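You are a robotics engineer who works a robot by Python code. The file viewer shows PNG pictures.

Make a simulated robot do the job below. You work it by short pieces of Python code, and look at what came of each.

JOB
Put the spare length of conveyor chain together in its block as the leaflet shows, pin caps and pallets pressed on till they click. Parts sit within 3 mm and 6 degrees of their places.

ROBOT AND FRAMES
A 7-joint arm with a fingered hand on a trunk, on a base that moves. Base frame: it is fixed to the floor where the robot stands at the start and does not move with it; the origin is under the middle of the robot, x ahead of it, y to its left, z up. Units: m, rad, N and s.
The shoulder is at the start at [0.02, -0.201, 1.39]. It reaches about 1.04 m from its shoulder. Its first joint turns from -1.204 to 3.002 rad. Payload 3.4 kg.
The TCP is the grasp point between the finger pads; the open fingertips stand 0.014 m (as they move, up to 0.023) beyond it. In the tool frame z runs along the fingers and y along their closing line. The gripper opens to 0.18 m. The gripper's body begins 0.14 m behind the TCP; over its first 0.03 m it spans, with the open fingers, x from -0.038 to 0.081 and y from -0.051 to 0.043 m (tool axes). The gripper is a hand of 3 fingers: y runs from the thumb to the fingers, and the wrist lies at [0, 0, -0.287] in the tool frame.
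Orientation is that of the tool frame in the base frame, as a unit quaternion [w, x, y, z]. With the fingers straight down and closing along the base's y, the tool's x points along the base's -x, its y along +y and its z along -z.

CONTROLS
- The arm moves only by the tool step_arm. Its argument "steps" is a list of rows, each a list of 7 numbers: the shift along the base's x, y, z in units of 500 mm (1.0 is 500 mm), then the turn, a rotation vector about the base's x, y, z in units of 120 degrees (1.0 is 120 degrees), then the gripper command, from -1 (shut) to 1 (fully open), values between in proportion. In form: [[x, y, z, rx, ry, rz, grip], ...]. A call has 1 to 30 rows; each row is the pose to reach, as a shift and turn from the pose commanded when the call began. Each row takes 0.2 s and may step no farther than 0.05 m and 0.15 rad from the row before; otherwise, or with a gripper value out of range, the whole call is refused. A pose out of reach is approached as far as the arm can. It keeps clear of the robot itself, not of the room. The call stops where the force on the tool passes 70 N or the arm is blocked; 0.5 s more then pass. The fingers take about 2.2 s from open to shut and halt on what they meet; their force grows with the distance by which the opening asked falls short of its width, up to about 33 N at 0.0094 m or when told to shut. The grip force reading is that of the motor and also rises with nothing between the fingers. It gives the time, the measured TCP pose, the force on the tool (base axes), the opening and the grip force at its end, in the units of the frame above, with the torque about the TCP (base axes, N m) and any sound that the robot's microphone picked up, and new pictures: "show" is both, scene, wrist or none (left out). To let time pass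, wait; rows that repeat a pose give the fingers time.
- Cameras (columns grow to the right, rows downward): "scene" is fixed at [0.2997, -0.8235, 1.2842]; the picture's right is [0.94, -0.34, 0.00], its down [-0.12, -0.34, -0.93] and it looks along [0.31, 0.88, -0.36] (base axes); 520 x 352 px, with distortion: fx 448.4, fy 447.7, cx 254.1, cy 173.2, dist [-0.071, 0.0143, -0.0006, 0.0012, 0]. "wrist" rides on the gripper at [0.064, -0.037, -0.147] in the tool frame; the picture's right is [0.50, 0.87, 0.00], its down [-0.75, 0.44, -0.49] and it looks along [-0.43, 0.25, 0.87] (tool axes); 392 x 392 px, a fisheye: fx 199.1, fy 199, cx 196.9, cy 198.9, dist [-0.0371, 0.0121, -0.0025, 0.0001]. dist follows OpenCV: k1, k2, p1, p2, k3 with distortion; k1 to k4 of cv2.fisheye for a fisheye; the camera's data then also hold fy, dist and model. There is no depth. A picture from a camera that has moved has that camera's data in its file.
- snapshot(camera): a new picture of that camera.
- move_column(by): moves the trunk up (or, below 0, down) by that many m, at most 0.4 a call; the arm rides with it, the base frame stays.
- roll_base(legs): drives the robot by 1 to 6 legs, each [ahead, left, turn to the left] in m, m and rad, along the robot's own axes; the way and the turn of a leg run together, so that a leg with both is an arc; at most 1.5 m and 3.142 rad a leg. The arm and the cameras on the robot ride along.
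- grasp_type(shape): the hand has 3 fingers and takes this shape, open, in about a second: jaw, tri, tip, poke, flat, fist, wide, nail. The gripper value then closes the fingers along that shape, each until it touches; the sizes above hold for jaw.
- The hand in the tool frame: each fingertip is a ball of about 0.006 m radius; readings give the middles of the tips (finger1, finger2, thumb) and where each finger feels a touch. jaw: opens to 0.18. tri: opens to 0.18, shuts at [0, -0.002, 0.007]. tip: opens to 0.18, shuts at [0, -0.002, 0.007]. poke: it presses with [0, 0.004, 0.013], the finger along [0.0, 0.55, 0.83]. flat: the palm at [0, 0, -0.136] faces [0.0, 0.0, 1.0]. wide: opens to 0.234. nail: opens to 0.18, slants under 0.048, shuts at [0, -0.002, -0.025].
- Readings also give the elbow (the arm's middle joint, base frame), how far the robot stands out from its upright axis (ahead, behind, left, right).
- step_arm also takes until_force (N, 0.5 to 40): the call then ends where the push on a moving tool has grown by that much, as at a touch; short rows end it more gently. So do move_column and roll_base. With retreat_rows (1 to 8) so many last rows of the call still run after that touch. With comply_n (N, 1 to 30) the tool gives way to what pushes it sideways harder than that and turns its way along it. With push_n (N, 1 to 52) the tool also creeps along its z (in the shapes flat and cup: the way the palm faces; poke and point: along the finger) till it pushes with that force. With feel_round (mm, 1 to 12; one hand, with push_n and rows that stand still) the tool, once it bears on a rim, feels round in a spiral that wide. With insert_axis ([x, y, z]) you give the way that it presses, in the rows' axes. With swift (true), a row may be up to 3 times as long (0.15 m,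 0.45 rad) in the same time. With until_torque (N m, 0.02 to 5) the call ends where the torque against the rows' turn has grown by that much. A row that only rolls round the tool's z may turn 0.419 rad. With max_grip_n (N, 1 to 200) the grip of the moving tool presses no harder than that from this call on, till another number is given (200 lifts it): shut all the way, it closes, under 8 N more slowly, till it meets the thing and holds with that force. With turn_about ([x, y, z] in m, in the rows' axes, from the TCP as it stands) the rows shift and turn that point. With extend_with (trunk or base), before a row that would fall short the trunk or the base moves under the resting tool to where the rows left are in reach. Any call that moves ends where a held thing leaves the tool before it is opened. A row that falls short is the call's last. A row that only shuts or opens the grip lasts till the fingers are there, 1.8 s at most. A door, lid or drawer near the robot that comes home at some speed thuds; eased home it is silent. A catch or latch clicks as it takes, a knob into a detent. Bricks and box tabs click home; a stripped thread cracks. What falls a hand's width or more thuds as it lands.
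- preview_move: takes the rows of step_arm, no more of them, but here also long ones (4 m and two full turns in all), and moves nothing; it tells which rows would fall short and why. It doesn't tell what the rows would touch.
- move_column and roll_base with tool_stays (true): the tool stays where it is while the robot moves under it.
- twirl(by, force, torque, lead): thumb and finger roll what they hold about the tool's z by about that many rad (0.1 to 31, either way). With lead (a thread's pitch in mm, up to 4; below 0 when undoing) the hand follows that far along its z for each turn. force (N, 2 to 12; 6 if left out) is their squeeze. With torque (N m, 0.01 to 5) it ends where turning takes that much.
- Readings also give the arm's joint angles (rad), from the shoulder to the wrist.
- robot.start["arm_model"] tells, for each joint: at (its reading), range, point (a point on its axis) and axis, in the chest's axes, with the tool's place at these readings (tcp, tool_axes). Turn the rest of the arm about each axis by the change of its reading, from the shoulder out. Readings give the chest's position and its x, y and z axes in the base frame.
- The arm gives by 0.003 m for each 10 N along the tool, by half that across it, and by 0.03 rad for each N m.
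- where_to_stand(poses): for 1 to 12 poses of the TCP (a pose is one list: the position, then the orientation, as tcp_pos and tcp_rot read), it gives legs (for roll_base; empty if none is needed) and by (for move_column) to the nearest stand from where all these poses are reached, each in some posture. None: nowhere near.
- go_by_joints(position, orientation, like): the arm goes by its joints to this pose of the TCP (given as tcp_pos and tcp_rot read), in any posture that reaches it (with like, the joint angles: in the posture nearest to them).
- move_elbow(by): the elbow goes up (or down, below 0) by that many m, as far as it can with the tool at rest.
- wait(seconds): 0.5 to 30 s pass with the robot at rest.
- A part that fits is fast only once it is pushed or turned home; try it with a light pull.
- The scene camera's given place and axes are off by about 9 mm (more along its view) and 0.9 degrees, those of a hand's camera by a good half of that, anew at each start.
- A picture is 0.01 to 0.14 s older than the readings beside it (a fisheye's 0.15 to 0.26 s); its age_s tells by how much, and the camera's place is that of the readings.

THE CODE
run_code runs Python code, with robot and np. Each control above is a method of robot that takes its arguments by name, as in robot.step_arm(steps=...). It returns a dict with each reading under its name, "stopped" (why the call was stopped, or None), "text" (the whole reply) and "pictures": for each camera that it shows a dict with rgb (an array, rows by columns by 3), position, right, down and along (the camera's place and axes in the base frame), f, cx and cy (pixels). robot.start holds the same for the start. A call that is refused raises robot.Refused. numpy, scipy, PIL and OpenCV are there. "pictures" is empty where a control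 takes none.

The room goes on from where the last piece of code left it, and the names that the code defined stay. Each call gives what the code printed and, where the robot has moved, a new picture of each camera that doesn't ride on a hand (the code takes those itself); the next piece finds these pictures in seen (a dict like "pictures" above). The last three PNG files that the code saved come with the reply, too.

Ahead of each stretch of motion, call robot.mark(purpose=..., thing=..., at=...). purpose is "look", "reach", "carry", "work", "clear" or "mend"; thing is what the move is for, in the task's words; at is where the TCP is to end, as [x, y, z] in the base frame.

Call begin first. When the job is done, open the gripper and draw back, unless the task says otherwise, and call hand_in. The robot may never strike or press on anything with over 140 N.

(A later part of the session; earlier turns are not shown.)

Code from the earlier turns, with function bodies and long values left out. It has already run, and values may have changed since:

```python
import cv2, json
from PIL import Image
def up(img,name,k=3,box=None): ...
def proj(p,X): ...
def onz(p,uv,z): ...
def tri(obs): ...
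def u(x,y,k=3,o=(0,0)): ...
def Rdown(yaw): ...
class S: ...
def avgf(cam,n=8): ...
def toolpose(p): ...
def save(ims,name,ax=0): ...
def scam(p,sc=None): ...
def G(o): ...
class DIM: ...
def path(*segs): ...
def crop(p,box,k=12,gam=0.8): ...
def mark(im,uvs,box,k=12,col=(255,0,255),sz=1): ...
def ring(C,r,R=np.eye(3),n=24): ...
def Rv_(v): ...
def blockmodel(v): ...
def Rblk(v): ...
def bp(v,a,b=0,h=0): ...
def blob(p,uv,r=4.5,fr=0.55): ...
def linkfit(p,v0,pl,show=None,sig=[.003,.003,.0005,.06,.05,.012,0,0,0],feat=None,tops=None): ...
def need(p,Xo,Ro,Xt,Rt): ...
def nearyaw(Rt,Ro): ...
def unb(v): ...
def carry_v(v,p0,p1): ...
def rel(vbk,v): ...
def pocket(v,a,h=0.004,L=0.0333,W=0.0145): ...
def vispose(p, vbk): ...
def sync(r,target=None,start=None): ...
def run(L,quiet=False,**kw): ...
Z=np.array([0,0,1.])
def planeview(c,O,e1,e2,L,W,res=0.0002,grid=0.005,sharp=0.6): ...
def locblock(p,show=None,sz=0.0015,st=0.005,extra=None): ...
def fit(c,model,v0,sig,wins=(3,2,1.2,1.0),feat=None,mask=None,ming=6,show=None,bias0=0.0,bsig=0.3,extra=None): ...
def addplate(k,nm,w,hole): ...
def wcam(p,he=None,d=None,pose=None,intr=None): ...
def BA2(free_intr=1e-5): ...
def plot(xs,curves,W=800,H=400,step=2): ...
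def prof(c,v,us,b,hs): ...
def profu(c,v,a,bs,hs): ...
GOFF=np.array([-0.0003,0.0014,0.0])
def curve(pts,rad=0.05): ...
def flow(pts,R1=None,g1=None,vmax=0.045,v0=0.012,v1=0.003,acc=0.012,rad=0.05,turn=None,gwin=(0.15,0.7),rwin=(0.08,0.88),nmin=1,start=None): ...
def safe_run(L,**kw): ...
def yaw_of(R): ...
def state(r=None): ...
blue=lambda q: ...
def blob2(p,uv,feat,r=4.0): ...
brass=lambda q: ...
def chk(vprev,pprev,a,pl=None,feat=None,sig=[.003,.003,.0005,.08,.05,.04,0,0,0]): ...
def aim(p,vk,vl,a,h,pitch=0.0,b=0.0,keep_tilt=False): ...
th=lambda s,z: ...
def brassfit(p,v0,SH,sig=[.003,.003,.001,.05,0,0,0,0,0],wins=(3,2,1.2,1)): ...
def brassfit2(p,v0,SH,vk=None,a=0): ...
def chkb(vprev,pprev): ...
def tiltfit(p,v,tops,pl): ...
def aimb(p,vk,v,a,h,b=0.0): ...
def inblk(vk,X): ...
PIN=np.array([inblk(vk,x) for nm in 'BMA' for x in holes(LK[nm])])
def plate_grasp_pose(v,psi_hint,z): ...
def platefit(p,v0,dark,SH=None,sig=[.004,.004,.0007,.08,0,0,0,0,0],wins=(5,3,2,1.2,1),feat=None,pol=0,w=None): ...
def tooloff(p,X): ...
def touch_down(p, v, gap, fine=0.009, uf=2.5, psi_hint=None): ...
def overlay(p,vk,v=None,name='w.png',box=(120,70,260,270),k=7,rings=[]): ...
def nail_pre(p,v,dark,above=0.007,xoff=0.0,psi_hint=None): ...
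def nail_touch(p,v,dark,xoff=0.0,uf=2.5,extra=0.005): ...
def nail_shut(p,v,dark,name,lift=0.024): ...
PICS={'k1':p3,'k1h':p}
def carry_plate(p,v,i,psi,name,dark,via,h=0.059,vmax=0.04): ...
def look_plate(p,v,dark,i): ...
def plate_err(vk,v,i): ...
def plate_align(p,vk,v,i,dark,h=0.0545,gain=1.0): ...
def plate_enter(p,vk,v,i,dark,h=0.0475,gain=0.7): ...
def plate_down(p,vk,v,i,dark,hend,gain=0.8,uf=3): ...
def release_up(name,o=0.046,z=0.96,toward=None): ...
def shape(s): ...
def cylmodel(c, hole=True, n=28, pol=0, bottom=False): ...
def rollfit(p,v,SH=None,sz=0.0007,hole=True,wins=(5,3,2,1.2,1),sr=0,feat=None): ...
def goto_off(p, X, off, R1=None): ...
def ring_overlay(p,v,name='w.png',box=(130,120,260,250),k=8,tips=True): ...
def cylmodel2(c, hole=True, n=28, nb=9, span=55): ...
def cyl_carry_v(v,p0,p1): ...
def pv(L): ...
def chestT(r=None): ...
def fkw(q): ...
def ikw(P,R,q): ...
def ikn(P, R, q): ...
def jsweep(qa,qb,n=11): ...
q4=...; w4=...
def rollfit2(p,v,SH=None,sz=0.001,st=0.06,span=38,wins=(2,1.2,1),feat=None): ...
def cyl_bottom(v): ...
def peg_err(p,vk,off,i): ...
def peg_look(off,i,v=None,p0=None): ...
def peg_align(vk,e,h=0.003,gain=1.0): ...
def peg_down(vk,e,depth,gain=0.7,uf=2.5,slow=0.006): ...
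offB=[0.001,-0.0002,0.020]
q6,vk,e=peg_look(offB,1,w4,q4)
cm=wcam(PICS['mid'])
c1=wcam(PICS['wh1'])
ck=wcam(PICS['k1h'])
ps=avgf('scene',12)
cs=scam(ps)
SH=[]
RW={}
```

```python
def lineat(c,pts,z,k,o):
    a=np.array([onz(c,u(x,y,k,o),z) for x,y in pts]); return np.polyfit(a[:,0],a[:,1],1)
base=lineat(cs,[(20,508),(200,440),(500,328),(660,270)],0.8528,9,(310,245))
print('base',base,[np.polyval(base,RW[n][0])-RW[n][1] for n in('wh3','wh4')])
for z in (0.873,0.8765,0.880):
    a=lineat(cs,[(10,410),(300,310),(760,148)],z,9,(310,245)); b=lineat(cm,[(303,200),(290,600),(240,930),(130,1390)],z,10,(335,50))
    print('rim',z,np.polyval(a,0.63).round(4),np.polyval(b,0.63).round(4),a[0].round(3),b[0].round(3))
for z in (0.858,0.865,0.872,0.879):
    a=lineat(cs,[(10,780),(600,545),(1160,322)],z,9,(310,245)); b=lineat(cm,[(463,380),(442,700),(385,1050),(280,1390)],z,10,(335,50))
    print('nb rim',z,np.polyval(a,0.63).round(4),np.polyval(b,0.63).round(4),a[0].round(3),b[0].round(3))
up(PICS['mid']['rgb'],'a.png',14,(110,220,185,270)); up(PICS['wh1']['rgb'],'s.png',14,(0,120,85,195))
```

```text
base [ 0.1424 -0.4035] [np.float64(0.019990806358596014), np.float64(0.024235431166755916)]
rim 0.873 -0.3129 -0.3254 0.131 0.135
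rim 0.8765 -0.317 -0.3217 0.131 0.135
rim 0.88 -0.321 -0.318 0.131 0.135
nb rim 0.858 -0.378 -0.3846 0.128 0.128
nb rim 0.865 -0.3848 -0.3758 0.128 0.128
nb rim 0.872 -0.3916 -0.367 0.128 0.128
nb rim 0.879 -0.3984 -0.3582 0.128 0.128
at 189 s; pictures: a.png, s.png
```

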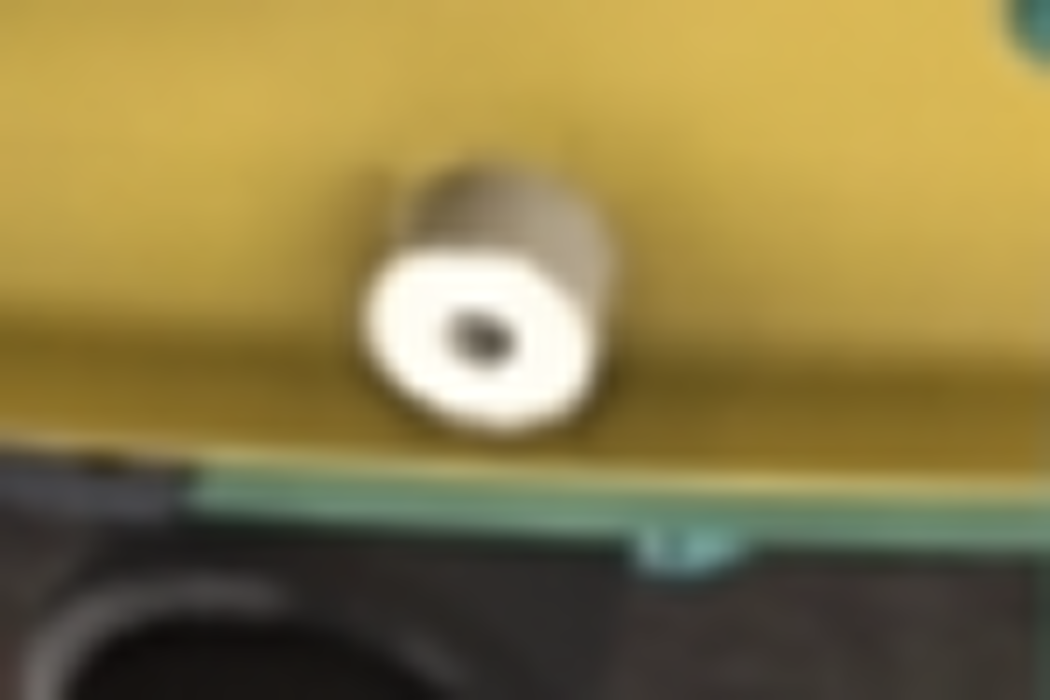

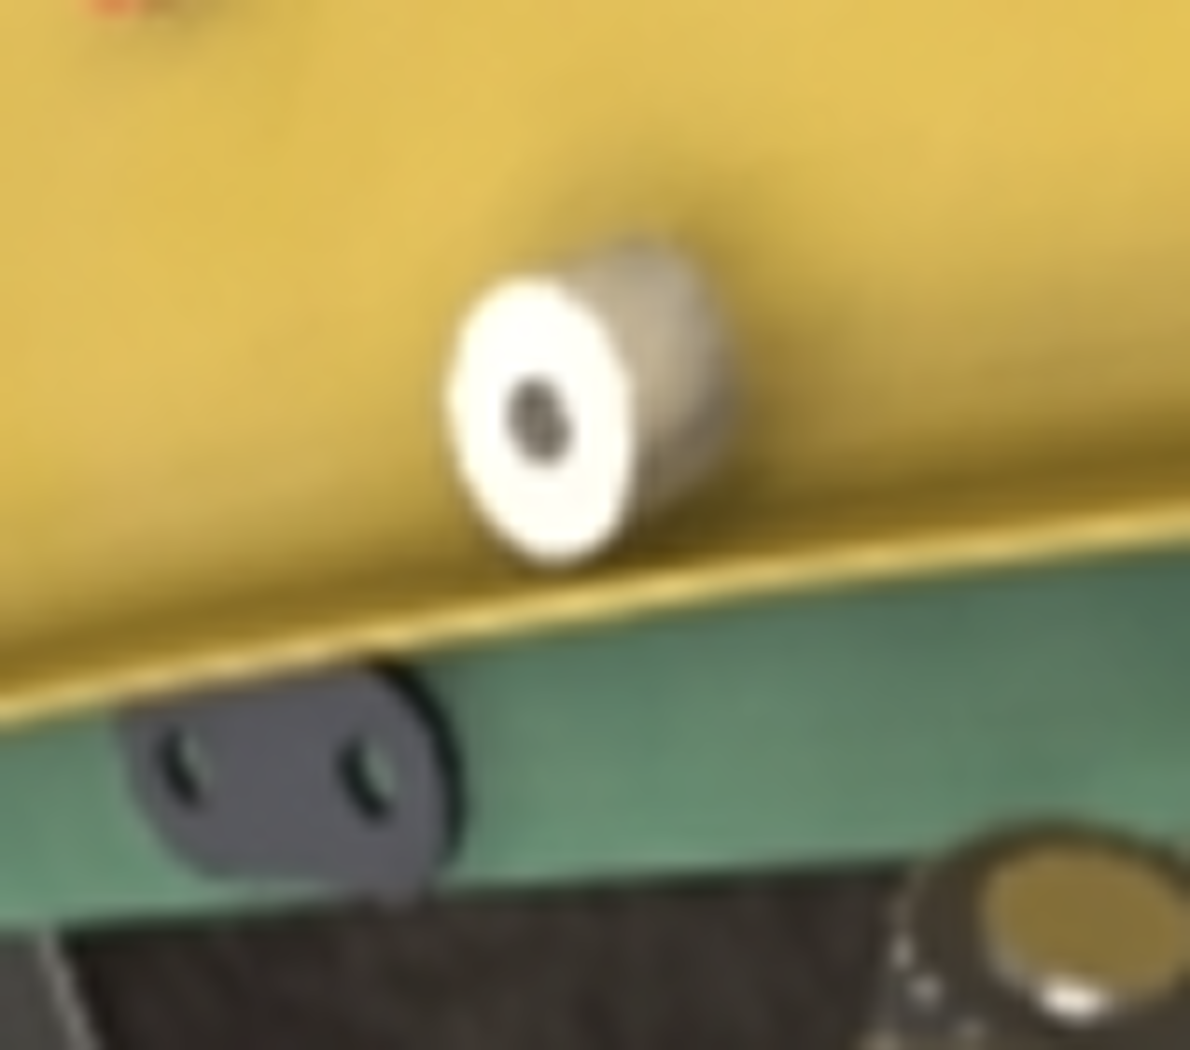

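```python
def trip(X,psi,via,show=True):
    Pg=np.array(X); Rg=Rdown(np.radians(psi)); top=np.r_[S.P[:2],0.96]; t=np.radians(psi)-yaw_of(S.R)%(2*np.pi)
    st=(top,S.R,S.g)
    A=flow([np.array(via),np.r_[Pg[:2],0.94],Pg],Rg,vmax=0.045,rad=0.1,turn=t,start=st)
    B=flow([np.r_[Pg[:2],0.94],np.array(via),top],S.R,vmax=0.045,rad=0.1,turn=-t,start=A[-1])
    pick=lambda L,n:[L[i] for i in np.linspace(0,len(L)-1,n).round().astype(int)]
    return pv([st]+pick(A,14)+pick(B,14))
for n in ('wh3','wh4'):
    for psi in (7,127,247): print(n,psi,trip(RW[n],psi,[0.62,0.05,0.95]))
for psi in (97,217,337): print('wh2',psi,trip(RW['wh2'],psi,[0.5,0.2,0.95]))
for psi in (90,150,210,270): print('red2',psi,trip([0.486,0.029,0.86],psi,[0.5,0.2,0.95]),'red1',trip([0.475,-0.255,0.86],psi,[0.58,0.05,0.95]))
for psi in (90,180,270): print('k4',psi,trip([0.39,0.03,0.84],psi,[0.45,0.2,0.95]))
```

```text
wh3 7 (True, 'every row is in reach')
wh3 127 (True, 'every row is in reach')
wh3 247 (True, 'every row is in reach')
wh4 7 (True, 'every row is in reach')
wh4 127 (True, 'every row is in reach')
wh4 247 (True, 'every row is in reach')
wh2 97 (True, 'every row is in reach')
wh2 217 (True, 'every row is in reach')
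wh2 337 (False, 'would fall short: row 17 (row 17: joint 2, 7 at its end (1 is at the shoulder); short by 0.033 m and 0.052 rad; another posture of the arm reaches the')
red2 90 (True, 'every row is in reach') red1 (False, 'would fall short: row 27, 28, 29 (row 27: joint 1, 2 at its end (1 is at the shoulder); short by 0.051 m and 0.07 rad; another posture of the arm reac')
red2 150 (True, 'every row is in reach') red1 (False, 'would fall short: row 27, 28, 29 (row 27: joint 1, 2 at its end (1 is at the shoulder); short by 0.051 m and 0.0 rad; another posture of the arm reach')
red2 210 (True, 'every row is in reach') red1 (False, 'would fall short: row 27, 28, 29 (row 27: joint 1, 2 at its end (1 is at the shoulder); short by 0.051 m and 0.07 rad; another posture of the arm reac')
red2 270 (True, 'every row is in reach') red1 (False, 'would fall short: row 17, 27, 28, 29 (row 17: joint 2, 7 at its end (1 is at the shoulder); short by 0.011 m and 0.017 rad; another posture of the arm')
k4 90 (False, 'would fall short: row 12, 18 (row 12: joint 4 at its end (1 is at the shoulder); short by 0.058 m and 0.105 rad; another posture of the arm reaches th')
k4 180 (False, 'would fall short: row 12, 18 (row 12: joint 4 at its end (1 is at the shoulder); short by 0.058 m and 0.052 rad; another posture of the arm reaches th')
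k4 270 (False, 'would fall short: row 12, 18 (row 12: joint 4 at its end (1 is at the shoulder); short by 0.058 m and 0.209 rad; another posture of the arm reaches th')
at 189 s; pictures: scene
```

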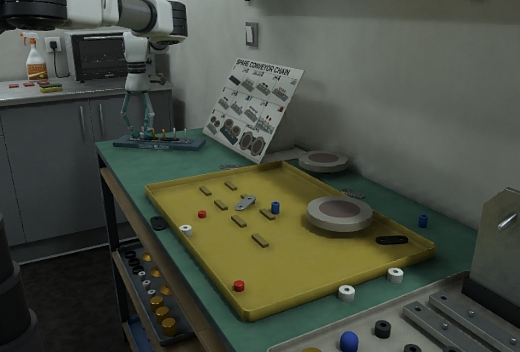

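```python
release_up('white roller',0.032)
L=path((S.P+Z*0.012,S.R,None,1),(S.P+Z*0.045,S.R,None,2))
L+=flow([S.P+Z*0.062,S.P+np.array([0.015,-0.05,0.07])],None,v0=0.02,v1=0.012,start=L[-1])
r=run(L,quiet=True)
r=shape('jaw')
R1=Rdown(np.radians(127.5)); wdn=np.array([-np.sin(np.radians(7.5)),np.cos(np.radians(7.5)),0])
Pg=RW['wh3']-wdn*0.006-R1@GOFF+Z*0.030
robot.mark(purpose='reach',thing='white roller',at=Pg.round(3).tolist())
L=flow([np.array([0.62,0.05,0.96]),np.r_[Pg[:2]+[0.0,0.04],0.945],Pg+Z*0.015,Pg],R1,G(0.032),vmax=0.048,rad=0.1,gwin=(0.05,0.7)); L+=[L[-1]]*2
r=safe_run(L); state()
p=avgf('wrist',6); PICS['wh3']=p
w=np.array([*RW['wh3'],0.0124,0.0042,0.016,0,0]); w,info=rollfit(p,w); print(w.round(4),info,tooloff(p,w[:3]).round(4)); ring_overlay(p,w,box=(120,100,280,250),k=7)
ps=avgf('scene',8); up(ps['rgb'],'s.png',9,(290,220,410,330))
```

```text
{'stopped': None, 'tcp_pos': [0.6313, -0.3392, 0.8988], 'ft_force': [0.6, -0.1, -0.7], 'opening': 0.0311, 'finger_force': 0.1}
   mean force : [-0.09, 0.18, 0.11]
   joints allow a turn about the tool's z of : [5.236, -2.269]
t 200.3 elbow [0.3083, -0.3421, 1.3533] q [1.419, 2.531, -2.012, 1.403, -1.323, 1.065, -0.747] tips [[0.0193, 0.0111, 0.0079], [-0.0195, 0.0117, 0.0074], [-0.0003, -0.0209, 0.0065]]
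[ 0.6297 -0.3349  0.8683  0.0124  0.0042  0.016   0.      0.    ] {'n': 39, 'N': 42, 'med': 0.16, 'inl': 1.0, 'bias': -0.01} [-0.0058 -0.0021  0.031 ]
at 200 s; pictures: scene, w.png, s.png
```

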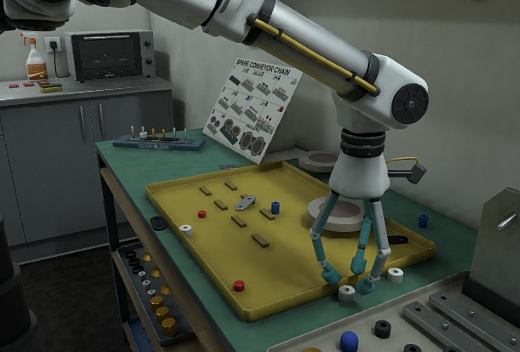

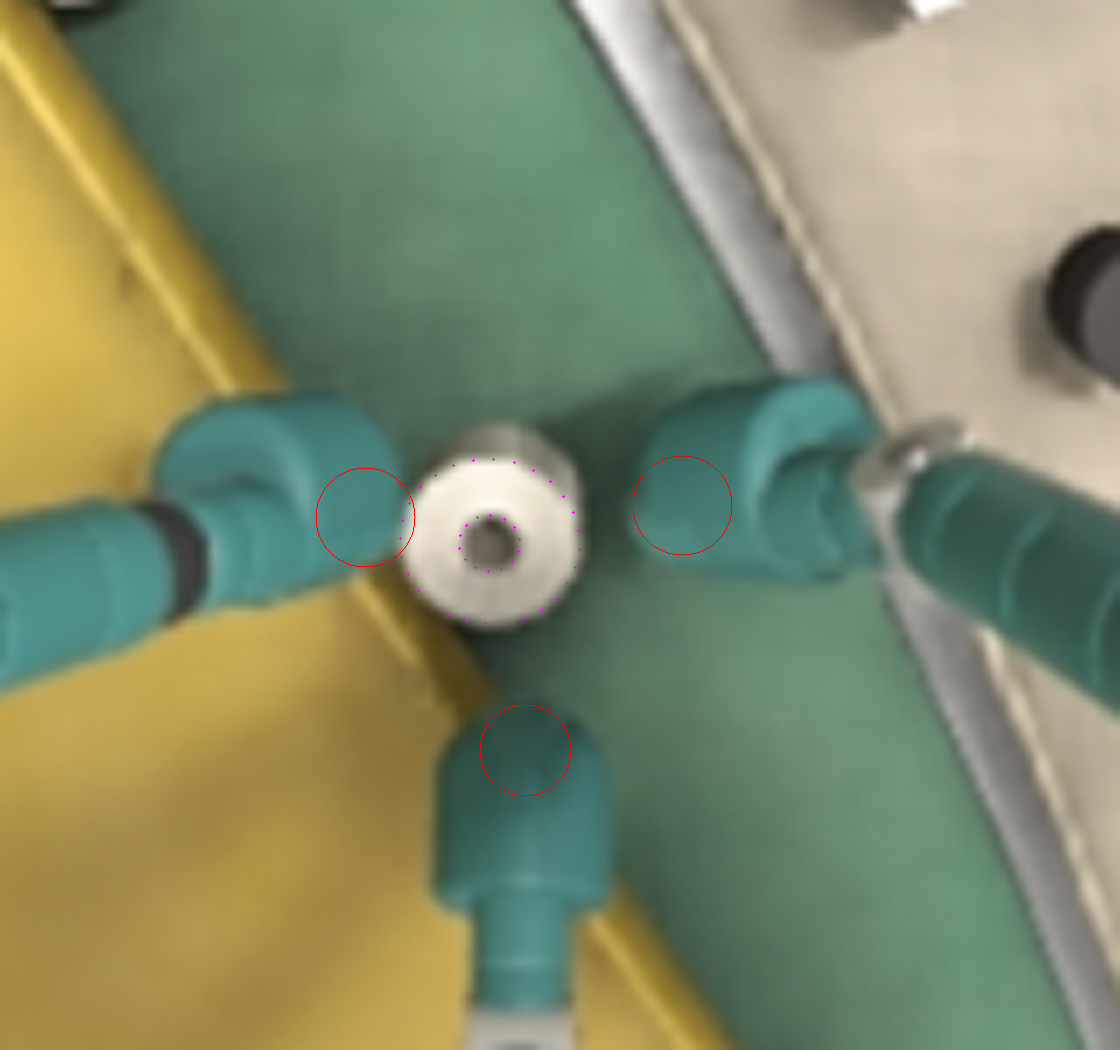

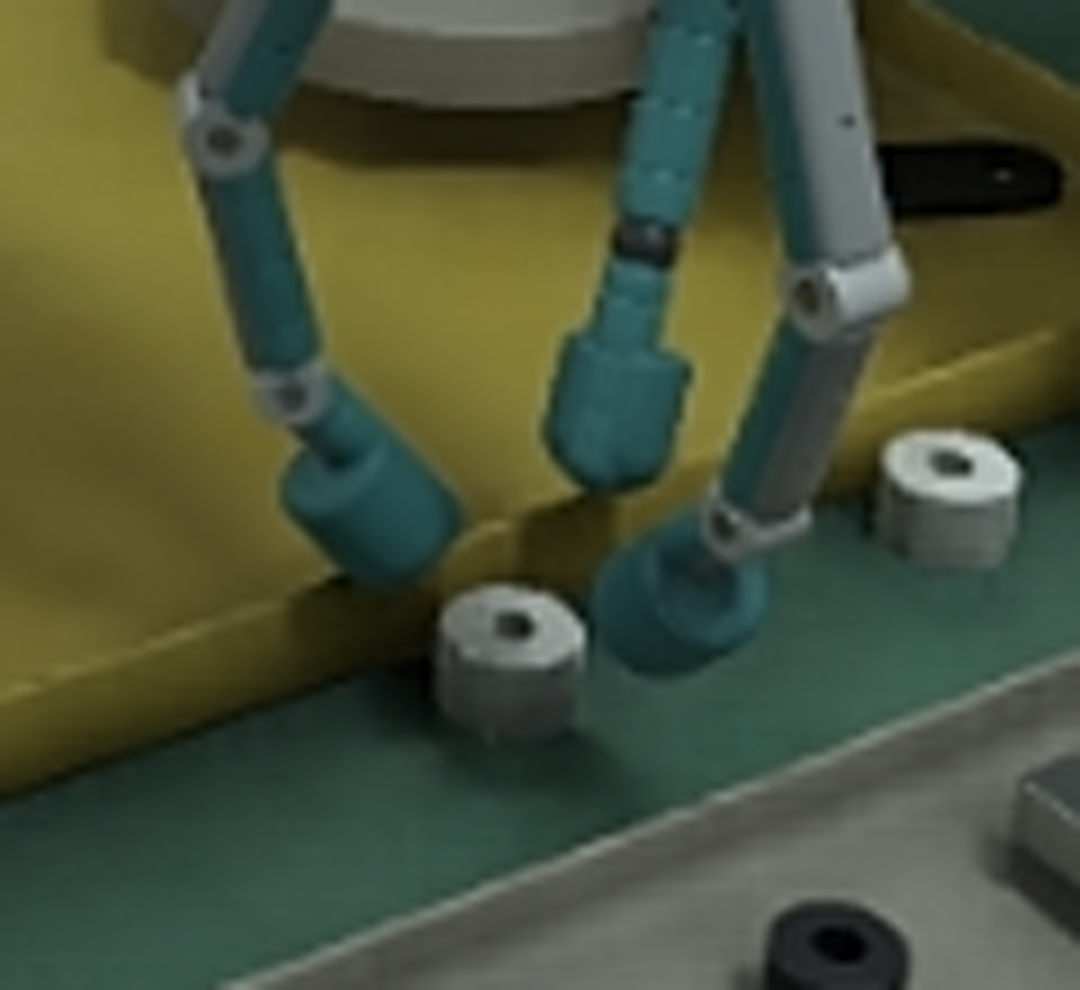

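```python
c=wcam(p)
pts=[(10,60),(130,243),(225,385),(358,588),(410,655),(590,925),(690,1045)]
for z in (0.874,0.876,0.878):
    a=lineat(c,pts,z,7,(120,100)); print(z,(np.polyval(a,w[0])-w[1])*0.991,a[0],np.polyval(a,0.63))
a=lineat(c,[(50,10),(160,178),(280,370),(490,685),(730,1040)],0.8525,7,(120,100)); print('base',(np.polyval(a,w[0])-w[1])*0.991)
a=lineat(c,[(575,5),(775,365),(890,600),(1085,1040)],0.8525,7,(120,100)); print('nb base',(np.polyval(a,w[0])-w[1])*0.991)
```

```text
0.874 0.016883926371736885 0.1324639698087547 -0.31784422671065865
0.876 0.01614667634879981 0.13246396980875527 -0.31858817224339026
0.878 0.015409426325862459 0.13246396980875502 -0.31933211777612225
base 0.01610983926591546
nb base -0.045871140278638
at 200 s; pictures: none, as the robot has not moved
```

```python
wd=np.array([-0.866,-0.5]); off=wd*0.0105
P1=goto_off(p,w[:3],[*off,0.0175])
r=run(path((P1+Z*0.004,S.R,G(0.035),2),(P1,S.R,G(0.035),2)),quiet=True)
q=avgf('wrist',6); w1,info=rollfit(q,w); o=tooloff(q,w1[:3]); print(o.round(4),off,r['fingertips'])
if np.linalg.norm(o[:2]-off)<0.0025:
    P1=goto_off(q,w1[:3],[*off,0.0032]); d=P1-S.P; dz=d[2]; d[2]=0
    r=run(path((S.P+d*0.6-Z*0.002,S.R,None,1),(S.P+d*0.6+Z*dz,S.R,None,5)),until_force=2)
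    q2=avgf('wrist',6); w2,info=rollfit(q2,w1); print(tooloff(q2,w2[:3]).round(4),off,r['fingertips']); ring_overlay(q2,w2)
```

```text
[-0.0082 -0.0047  0.0177] [-0.0091 -0.0053] [[0.0207, 0.0122, 0.008], [-0.0211, 0.0119, 0.0064], [-0.0003, -0.0235, 0.0063]]
{'stopped': None, 'tcp_pos': [0.6329, -0.3437, 0.87], 'ft_force': [0.0, -0.5, 0.8], 'opening': 0.0349, 'finger_force': 0.2}
   joints allow a turn about the tool's z of : [5.236, -2.094]
[-0.0097 -0.0042  0.0057] [-0.0091 -0.0053] [[0.0207, 0.0122, 0.008], [-0.0211, 0.0119, 0.0064], [-0.0003, -0.0235, 0.0063]]
at 203 s; pictures: scene, w.png
```

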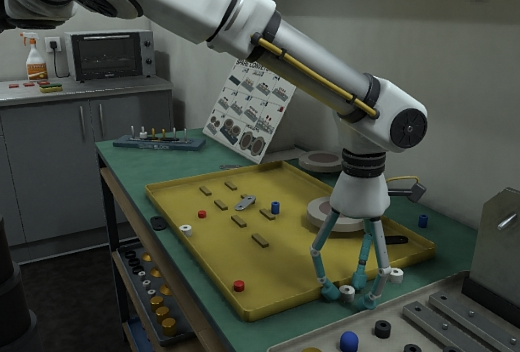

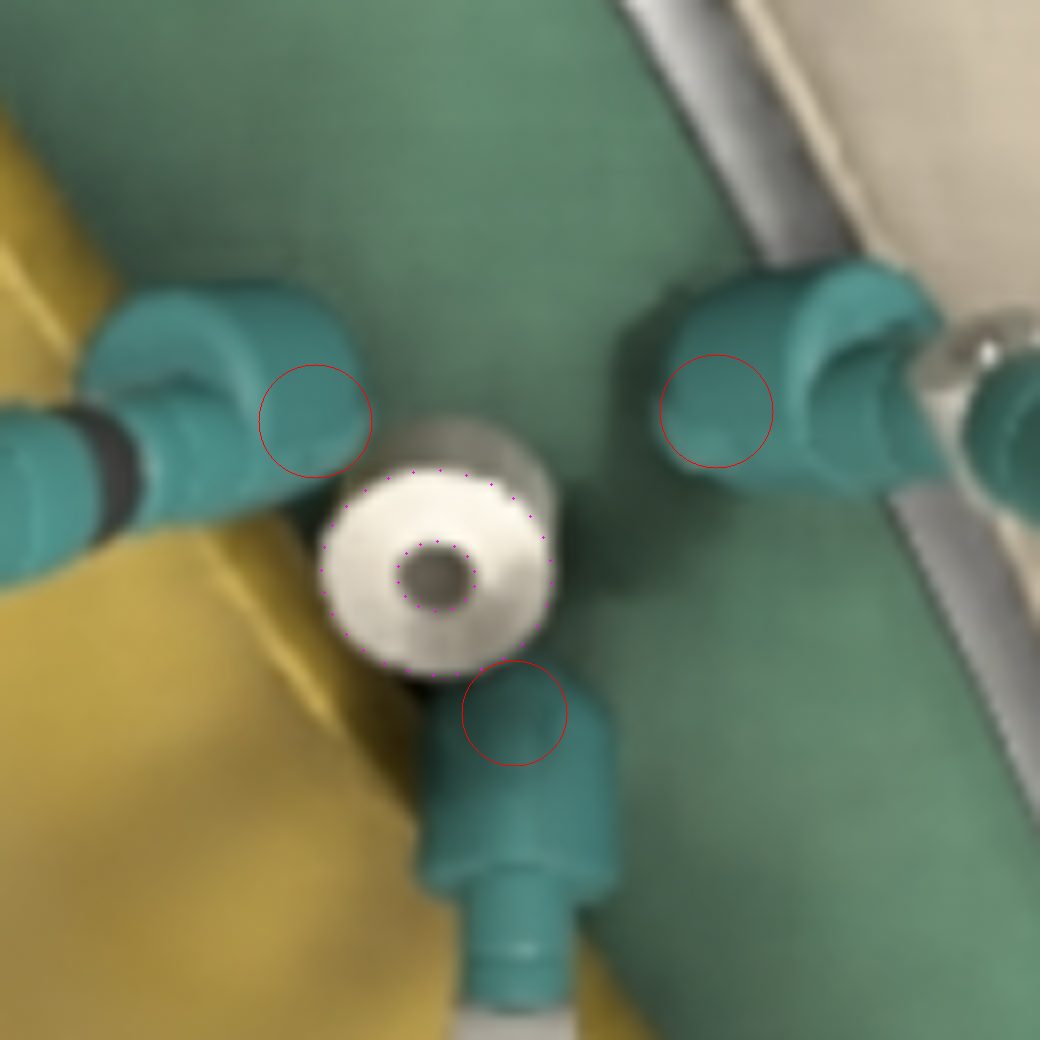

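```python
print(w.round(4),w1.round(4),w2.round(4),toolpose(q2)[0],toolpose(q)[0])
for sz in (0.003,):
    x,info=rollfit(q2,w2,sz=sz); print(tooloff(q2,x[:3]).round(4),info)
ps=avgf('scene',10); cs=scam(ps); box=(305,255,395,320); k=13; im=np.ascontiguousarray(crop(ps,box,k))
P,R=toolpose(q2)
for t in S.last['fingertips']:
    Xw=P+R@(np.array(t)+GOFF); uv=proj(cs,Xw); cv2.circle(im,tuple(int(round((a-b+.5)*k-.5)) for a,b in zip(uv,box[:2])),int(0.006/np.linalg.norm(Xw-cs['position'])*448*k),(255,0,0),1)
for x in cylmodel(cs)(w2)[0]: cv2.circle(im,tuple(int(round((a-b+.5)*k-.5)) for a,b in zip(proj(cs,x),box[:2])),1,(255,0,255),-1)
Image.fromarray(im).save('s.png')
```

```text
[ 0.6297 -0.3349  0.8683  0.0124  0.0042  0.016   0.      0.    ] [ 0.6288 -0.3367  0.8679  0.0124  0.0042  0.016   0.      0.    ] [ 0.6297 -0.3355  0.8677  0.0124  0.0042  0.016   0.      0.    ] [ 0.6337 -0.3452  0.8733] [ 0.6313 -0.3456  0.8856]
[-0.0099 -0.0041  0.0061] {'n': 42, 'N': 42, 'med': 0.1, 'inl': 1.0, 'bias': 0.07}
at 203 s; pictures: s.png
```

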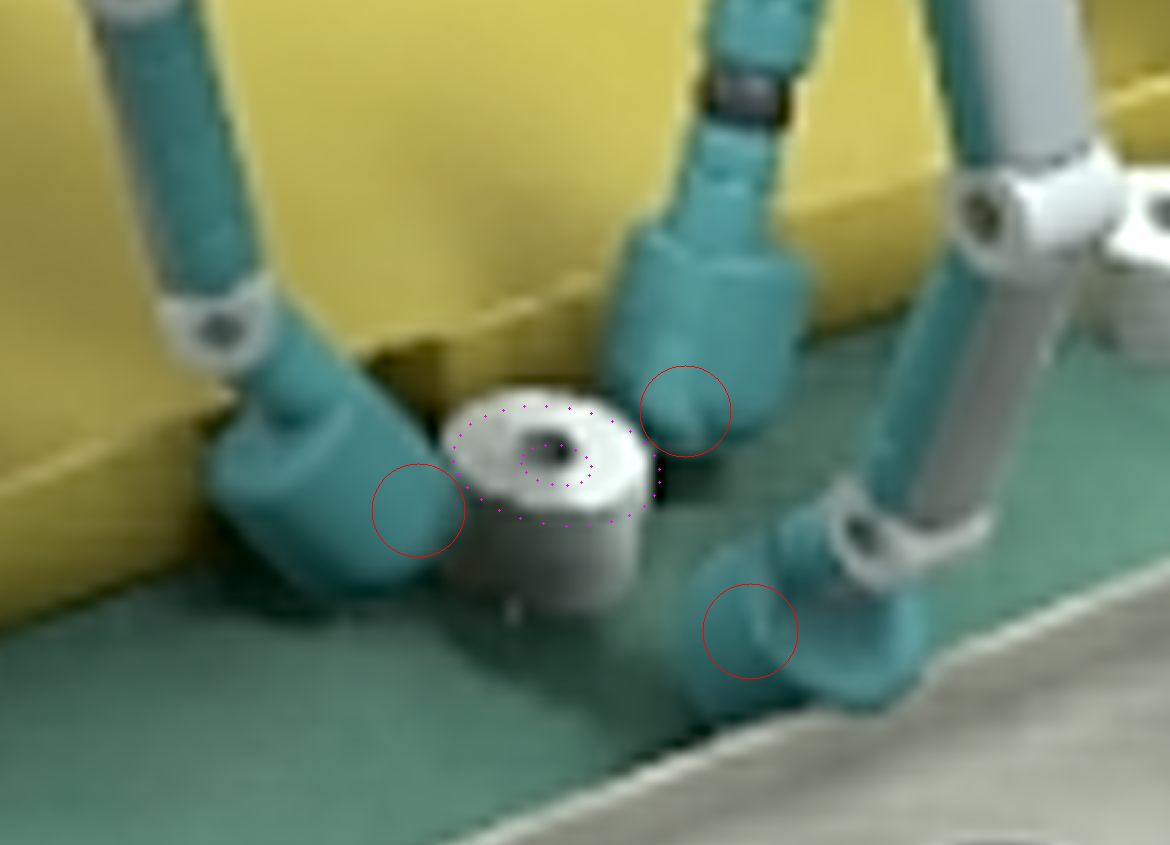

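```python
P1=goto_off(q2,x[:3],[*off,0.0034]); 
r=run(path((P1,S.R,None,2)),until_force=2)
q3=avgf('wrist',6); w3,info=rollfit(q3,w2,sz=0.003); print(tooloff(q3,w3[:3]).round(4))
if not r['stopped']:
    r=run([(S.P,S.R,-1.0)],max_grip_n=6)
    q4=avgf('wrist',6); w4,info=rollfit(q4,w3,sz=0.002); print(tooloff(q4,w4[:3]).round(4),r['fingertips'],info); ring_overlay(q4,w4)
ps=avgf('scene',8); up(ps['rgb'],'s.png',12,(305,255,395,320))
```

```text
{'stopped': None, 'tcp_pos': [0.635, -0.3473, 0.8684], 'ft_force': [-0.6, -0.6, -0.5], 'opening': 0.0349, 'finger_force': 0.0}
   joints allow a turn about the tool's z of : [5.236, -2.094]
[-0.011  -0.0044  0.0017]
{'stopped': None, 'tcp_pos': [0.6351, -0.3475, 0.8684], 'ft_force': [-0.1, -0.2, 0.3], 'opening': 0.0204, 'finger_force': 0.0}
   mean force : [-0.05, 0.22, 0.18]
   touch : [None, [-0.0152, 0.0049, 0.0075], [-0.0025, -0.0151, 0.0071]]
   joints allow a turn about the tool's z of : [5.236, -2.094]
[-0.01   -0.0061  0.002 ] [[0.0066, 0.0036, 0.0084], [-0.0158, 0.0098, 0.0074], [-0.0005, -0.0199, 0.0068]] {'n': 38, 'N': 42, 'med': 0.11, 'inl': 0.95, 'bias': -0.0}
at 205 s; pictures: scene, w.png, s.png
```

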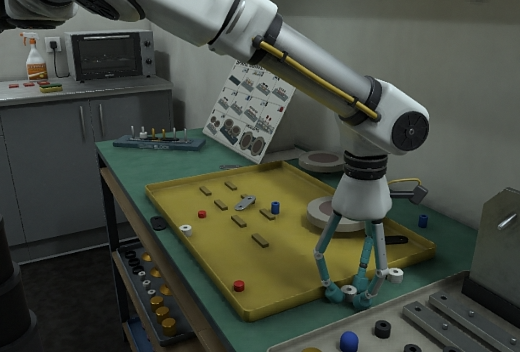

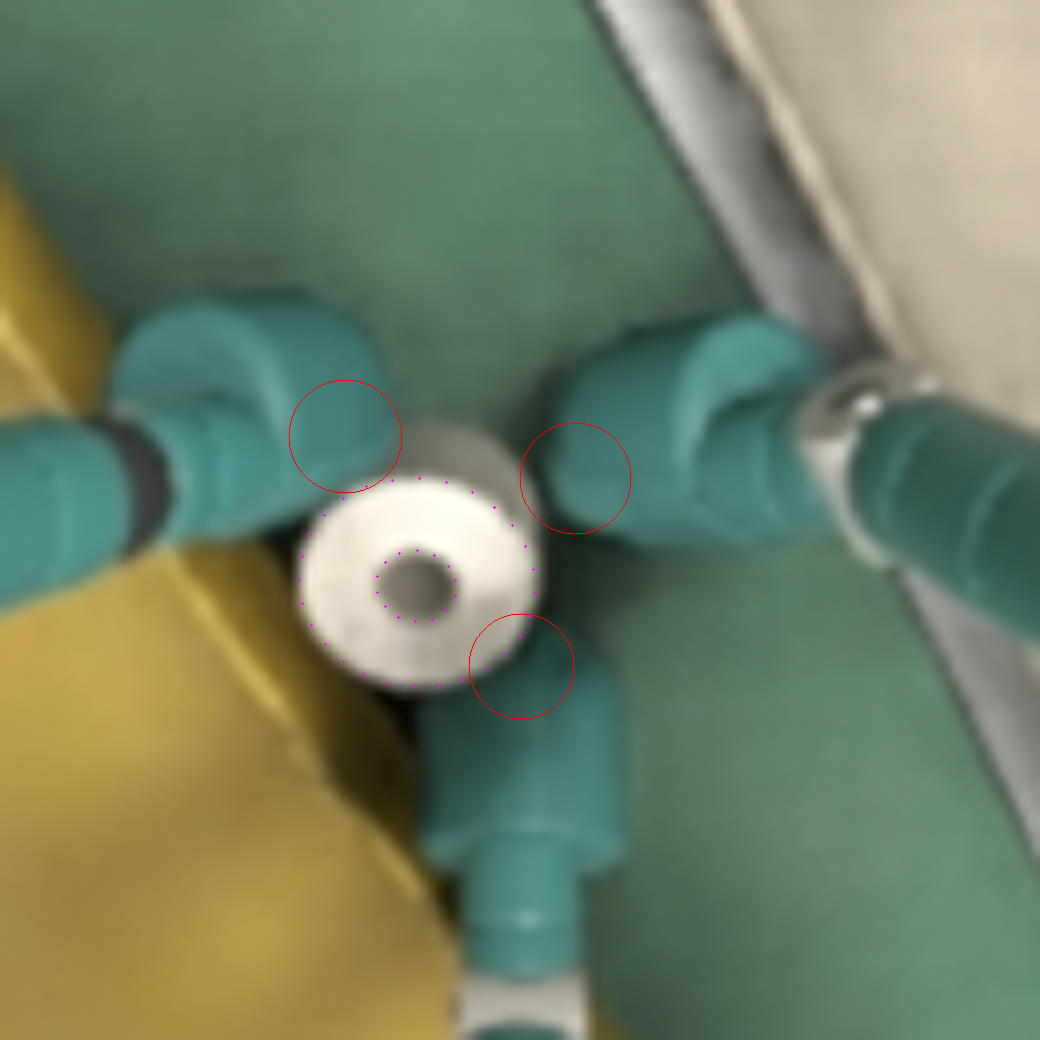

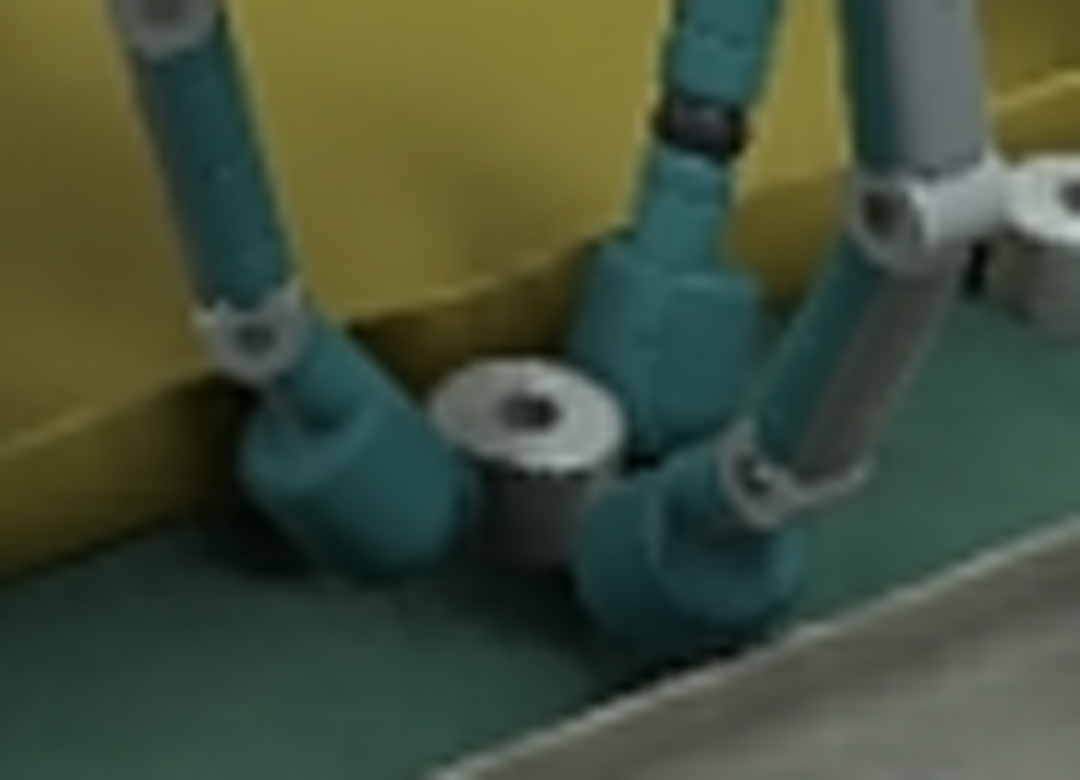

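```python
robot.mark(purpose='work',thing='white roller',at=(S.P-wdn*0.010).round(3).tolist())
r=run(path((S.P-wdn*0.010+Z*0.001,S.R,None,4)),until_force=3)
q5=avgf('wrist',6); w5,info=rollfit(q5,cyl_carry_v(w4,q4,q5),sz=0.002); print(w5[:3].round(4),tooloff(q5,w5[:3]).round(4),r['fingertips'],info); ring_overlay(q5,w5)
ps=avgf('scene',8); up(ps['rgb'],'s.png',12,(305,255,395,320))
```

```text
{'stopped': None, 'tcp_pos': [0.6363, -0.3555, 0.8694], 'ft_force': [0.7, 0.6, 0.4], 'opening': 0.0018, 'finger_force': 0.1}
   joints allow a turn about the tool's z of : [5.236, -2.094]
[ 0.6343 -0.3501  0.8686] [-0.0075 -0.0046  0.002 ] [[0.0022, 0.0009, 0.0078], [-0.0081, 0.0055, 0.0081], [-0.0006, -0.0097, 0.0074]] {'n': 8, 'N': 42, 'med': 0.16, 'inl': 0.75, 'bias': 0.1}
at 206 s; pictures: scene, w.png, s.png
```

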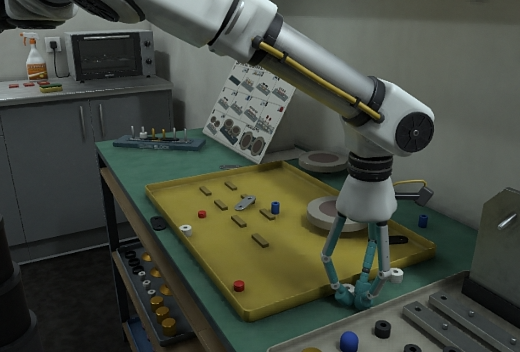

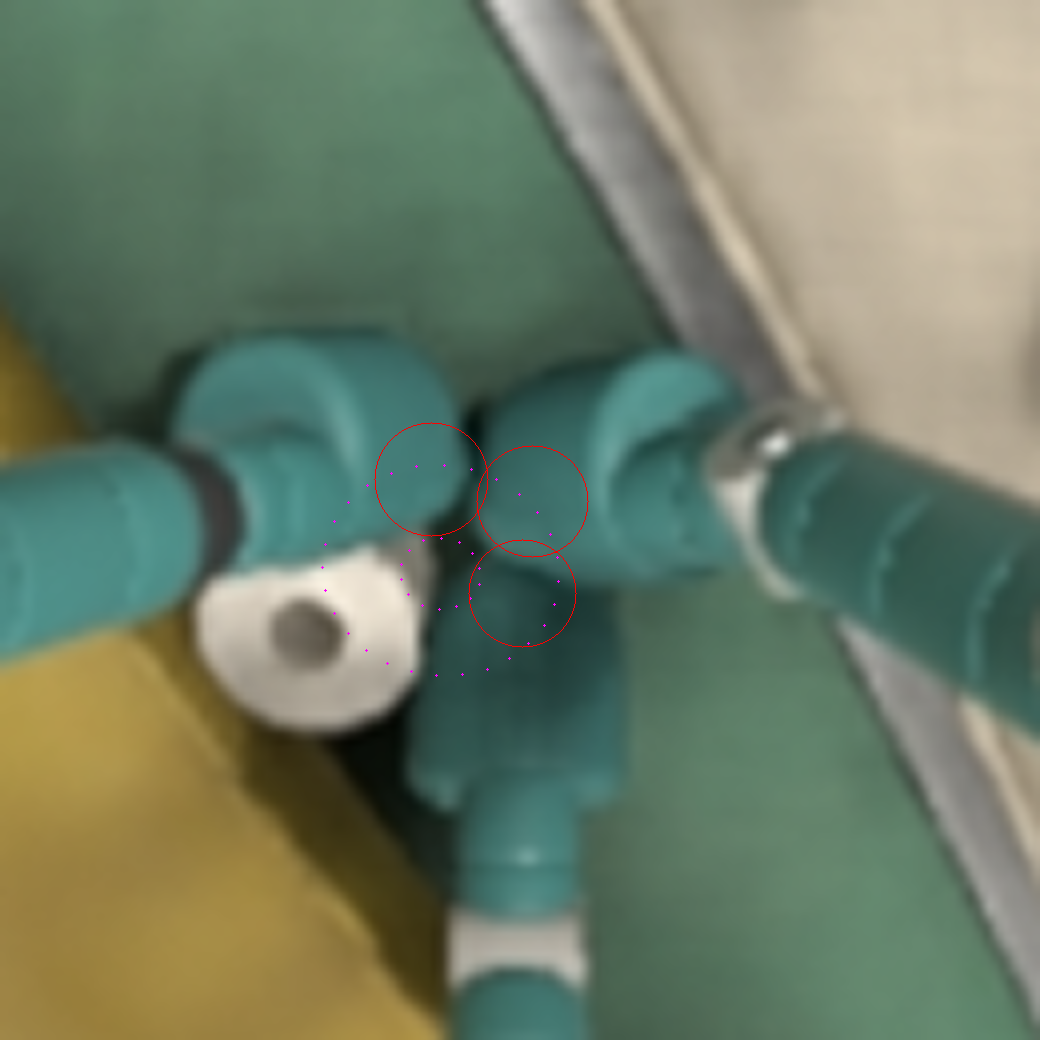

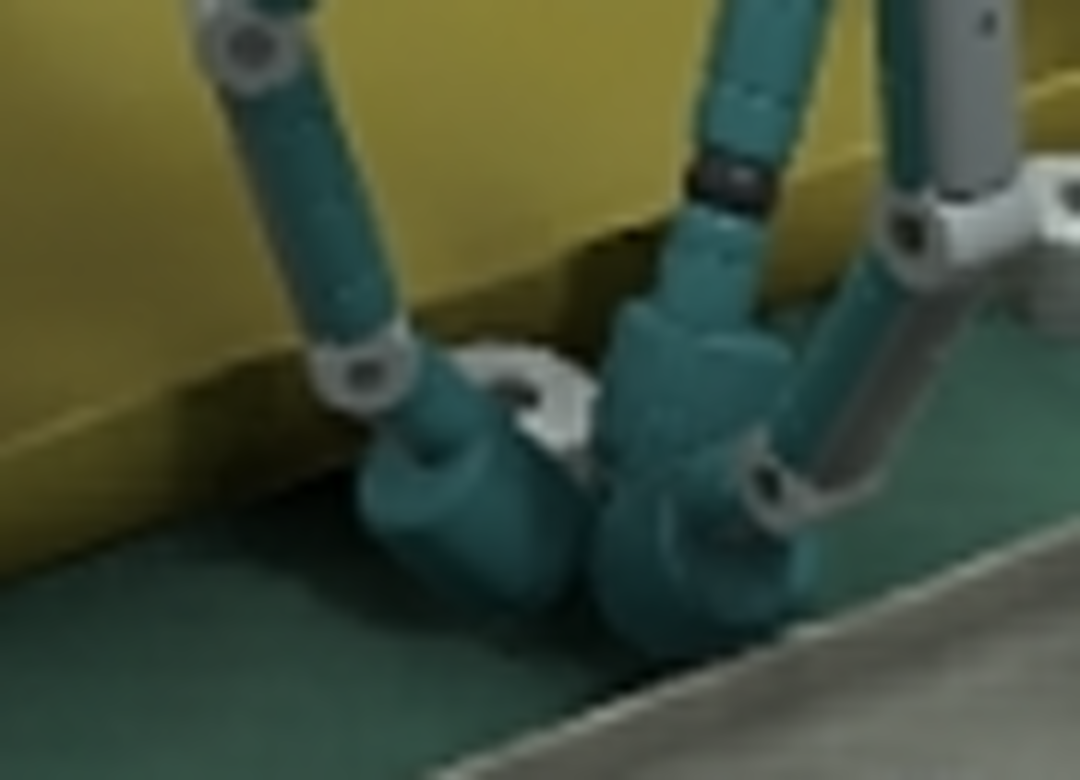

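```python
c=wcam(q5); X=onz(c,u(308,634,8,(130,120)),0.868); w5=np.array([*X,0.0124,0.0042,0.016,0,0]); w5,info=rollfit(q5,w5,wins=(2,1.2,1),sz=0.002); print(w5.round(4),tooloff(q5,w5[:3]).round(4),info)
off=wd*0.0122
P1=goto_off(q5,w5[:3],[*off,0.005]); print(P1-S.P)
robot.mark(purpose='mend',thing='white roller',at=P1.round(3).tolist())
Pm=S.P+(P1-S.P)*[0.25,0.25,1]
r=run(path((Pm,S.R,G(0.026),1),(Pm,S.R,G(0.035),1),(P1,S.R,G(0.035),3)),until_force=2.5)
q6=avgf('wrist',6); w6,info=rollfit(q6,w5,sz=0.002); print(w6[:3].round(4),tooloff(q6,w6[:3]).round(4),off,r['fingertips'],info); ring_overlay(q6,w6)
```

```text
[ 0.632  -0.333   0.8665  0.0124  0.0042  0.016   0.      0.    ] [-0.0224 -0.0133  0.0043] {'n': 35, 'N': 42, 'med': 0.16, 'inl': 1.0, 'bias': -0.04}
[-0.0016  0.0137  0.0008]
{'stopped': None, 'tcp_pos': [0.6361, -0.3421, 0.8685], 'ft_force': [0.3, 0.4, 1.1], 'opening': 0.0353, 'finger_force': 0.2}
   joints allow a turn about the tool's z of : [5.236, -2.269]
[ 0.6311 -0.3306  0.8672] [-0.0121 -0.0068  0.0039] [-0.0106 -0.0061] [[0.0218, 0.0122, 0.0063], [-0.0204, 0.0113, 0.007], [0.0, -0.0242, 0.0071]] {'n': 42, 'N': 42, 'med': 0.15, 'inl': 0.93, 'bias': 0.06}
at 208 s; pictures: scene, w.png
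```

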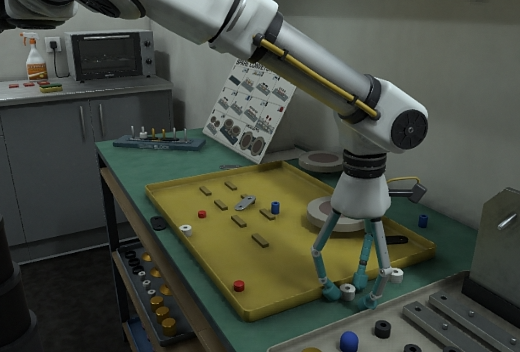

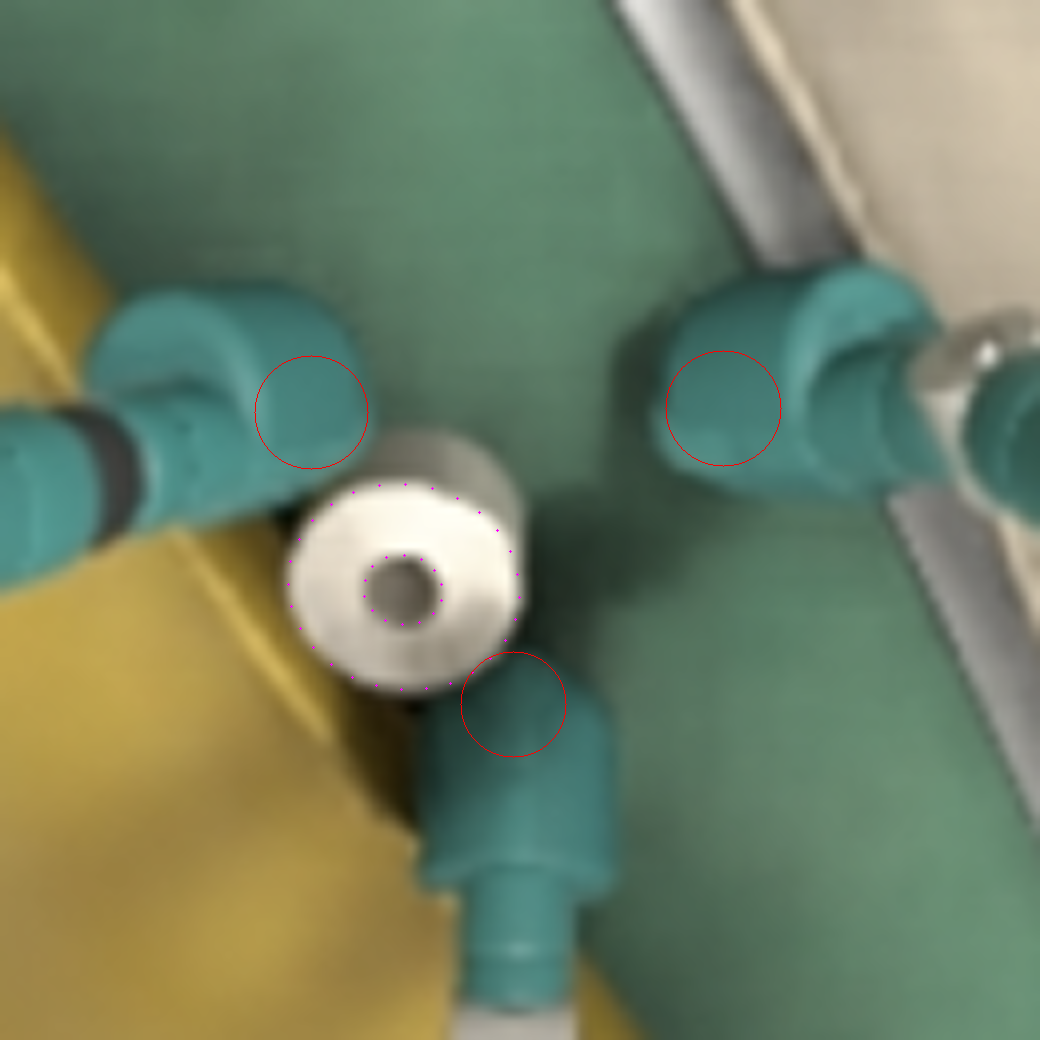

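```python
P0=S.P.copy()
r=run(path((P0+wdn*0.002+Z*0.0007,S.R,None,1),(P0+wdn*0.0036+Z*0.0007,S.R,G(0.030),1),(P0+wdn*0.0036+Z*0.0007,S.R,G(0.025),1)),until_force=3,max_grip_n=6)
q7=avgf('wrist',6); w7,info=rollfit(q7,w6,sz=0.002); print(w7[:3].round(4),tooloff(q7,w7[:3]).round(4),r['fingertips'],info); ring_overlay(q7,w7)
```

```text
{'stopped': None, 'tcp_pos': [0.6349, -0.3397, 0.8698], 'ft_force': [0.0, -0.7, 0.4], 'opening': 0.0255, 'finger_force': 2.2}
   touch : [None, [-0.0119, 0.0063, 0.0074], [-0.0016, -0.0162, 0.0068]]
   joints allow a turn about the tool's z of : [5.236, -2.269]
[ 0.6343 -0.3327  0.8664] [-0.0067 -0.0047  0.0053] [[0.0112, 0.0061, 0.006], [-0.0135, 0.0088, 0.0072], [0.0004, -0.0198, 0.0071]] {'n': 37, 'N': 42, 'med': 0.14, 'inl': 0.89, 'bias': 0.04}
at 210 s; pictures: scene, w.png
```

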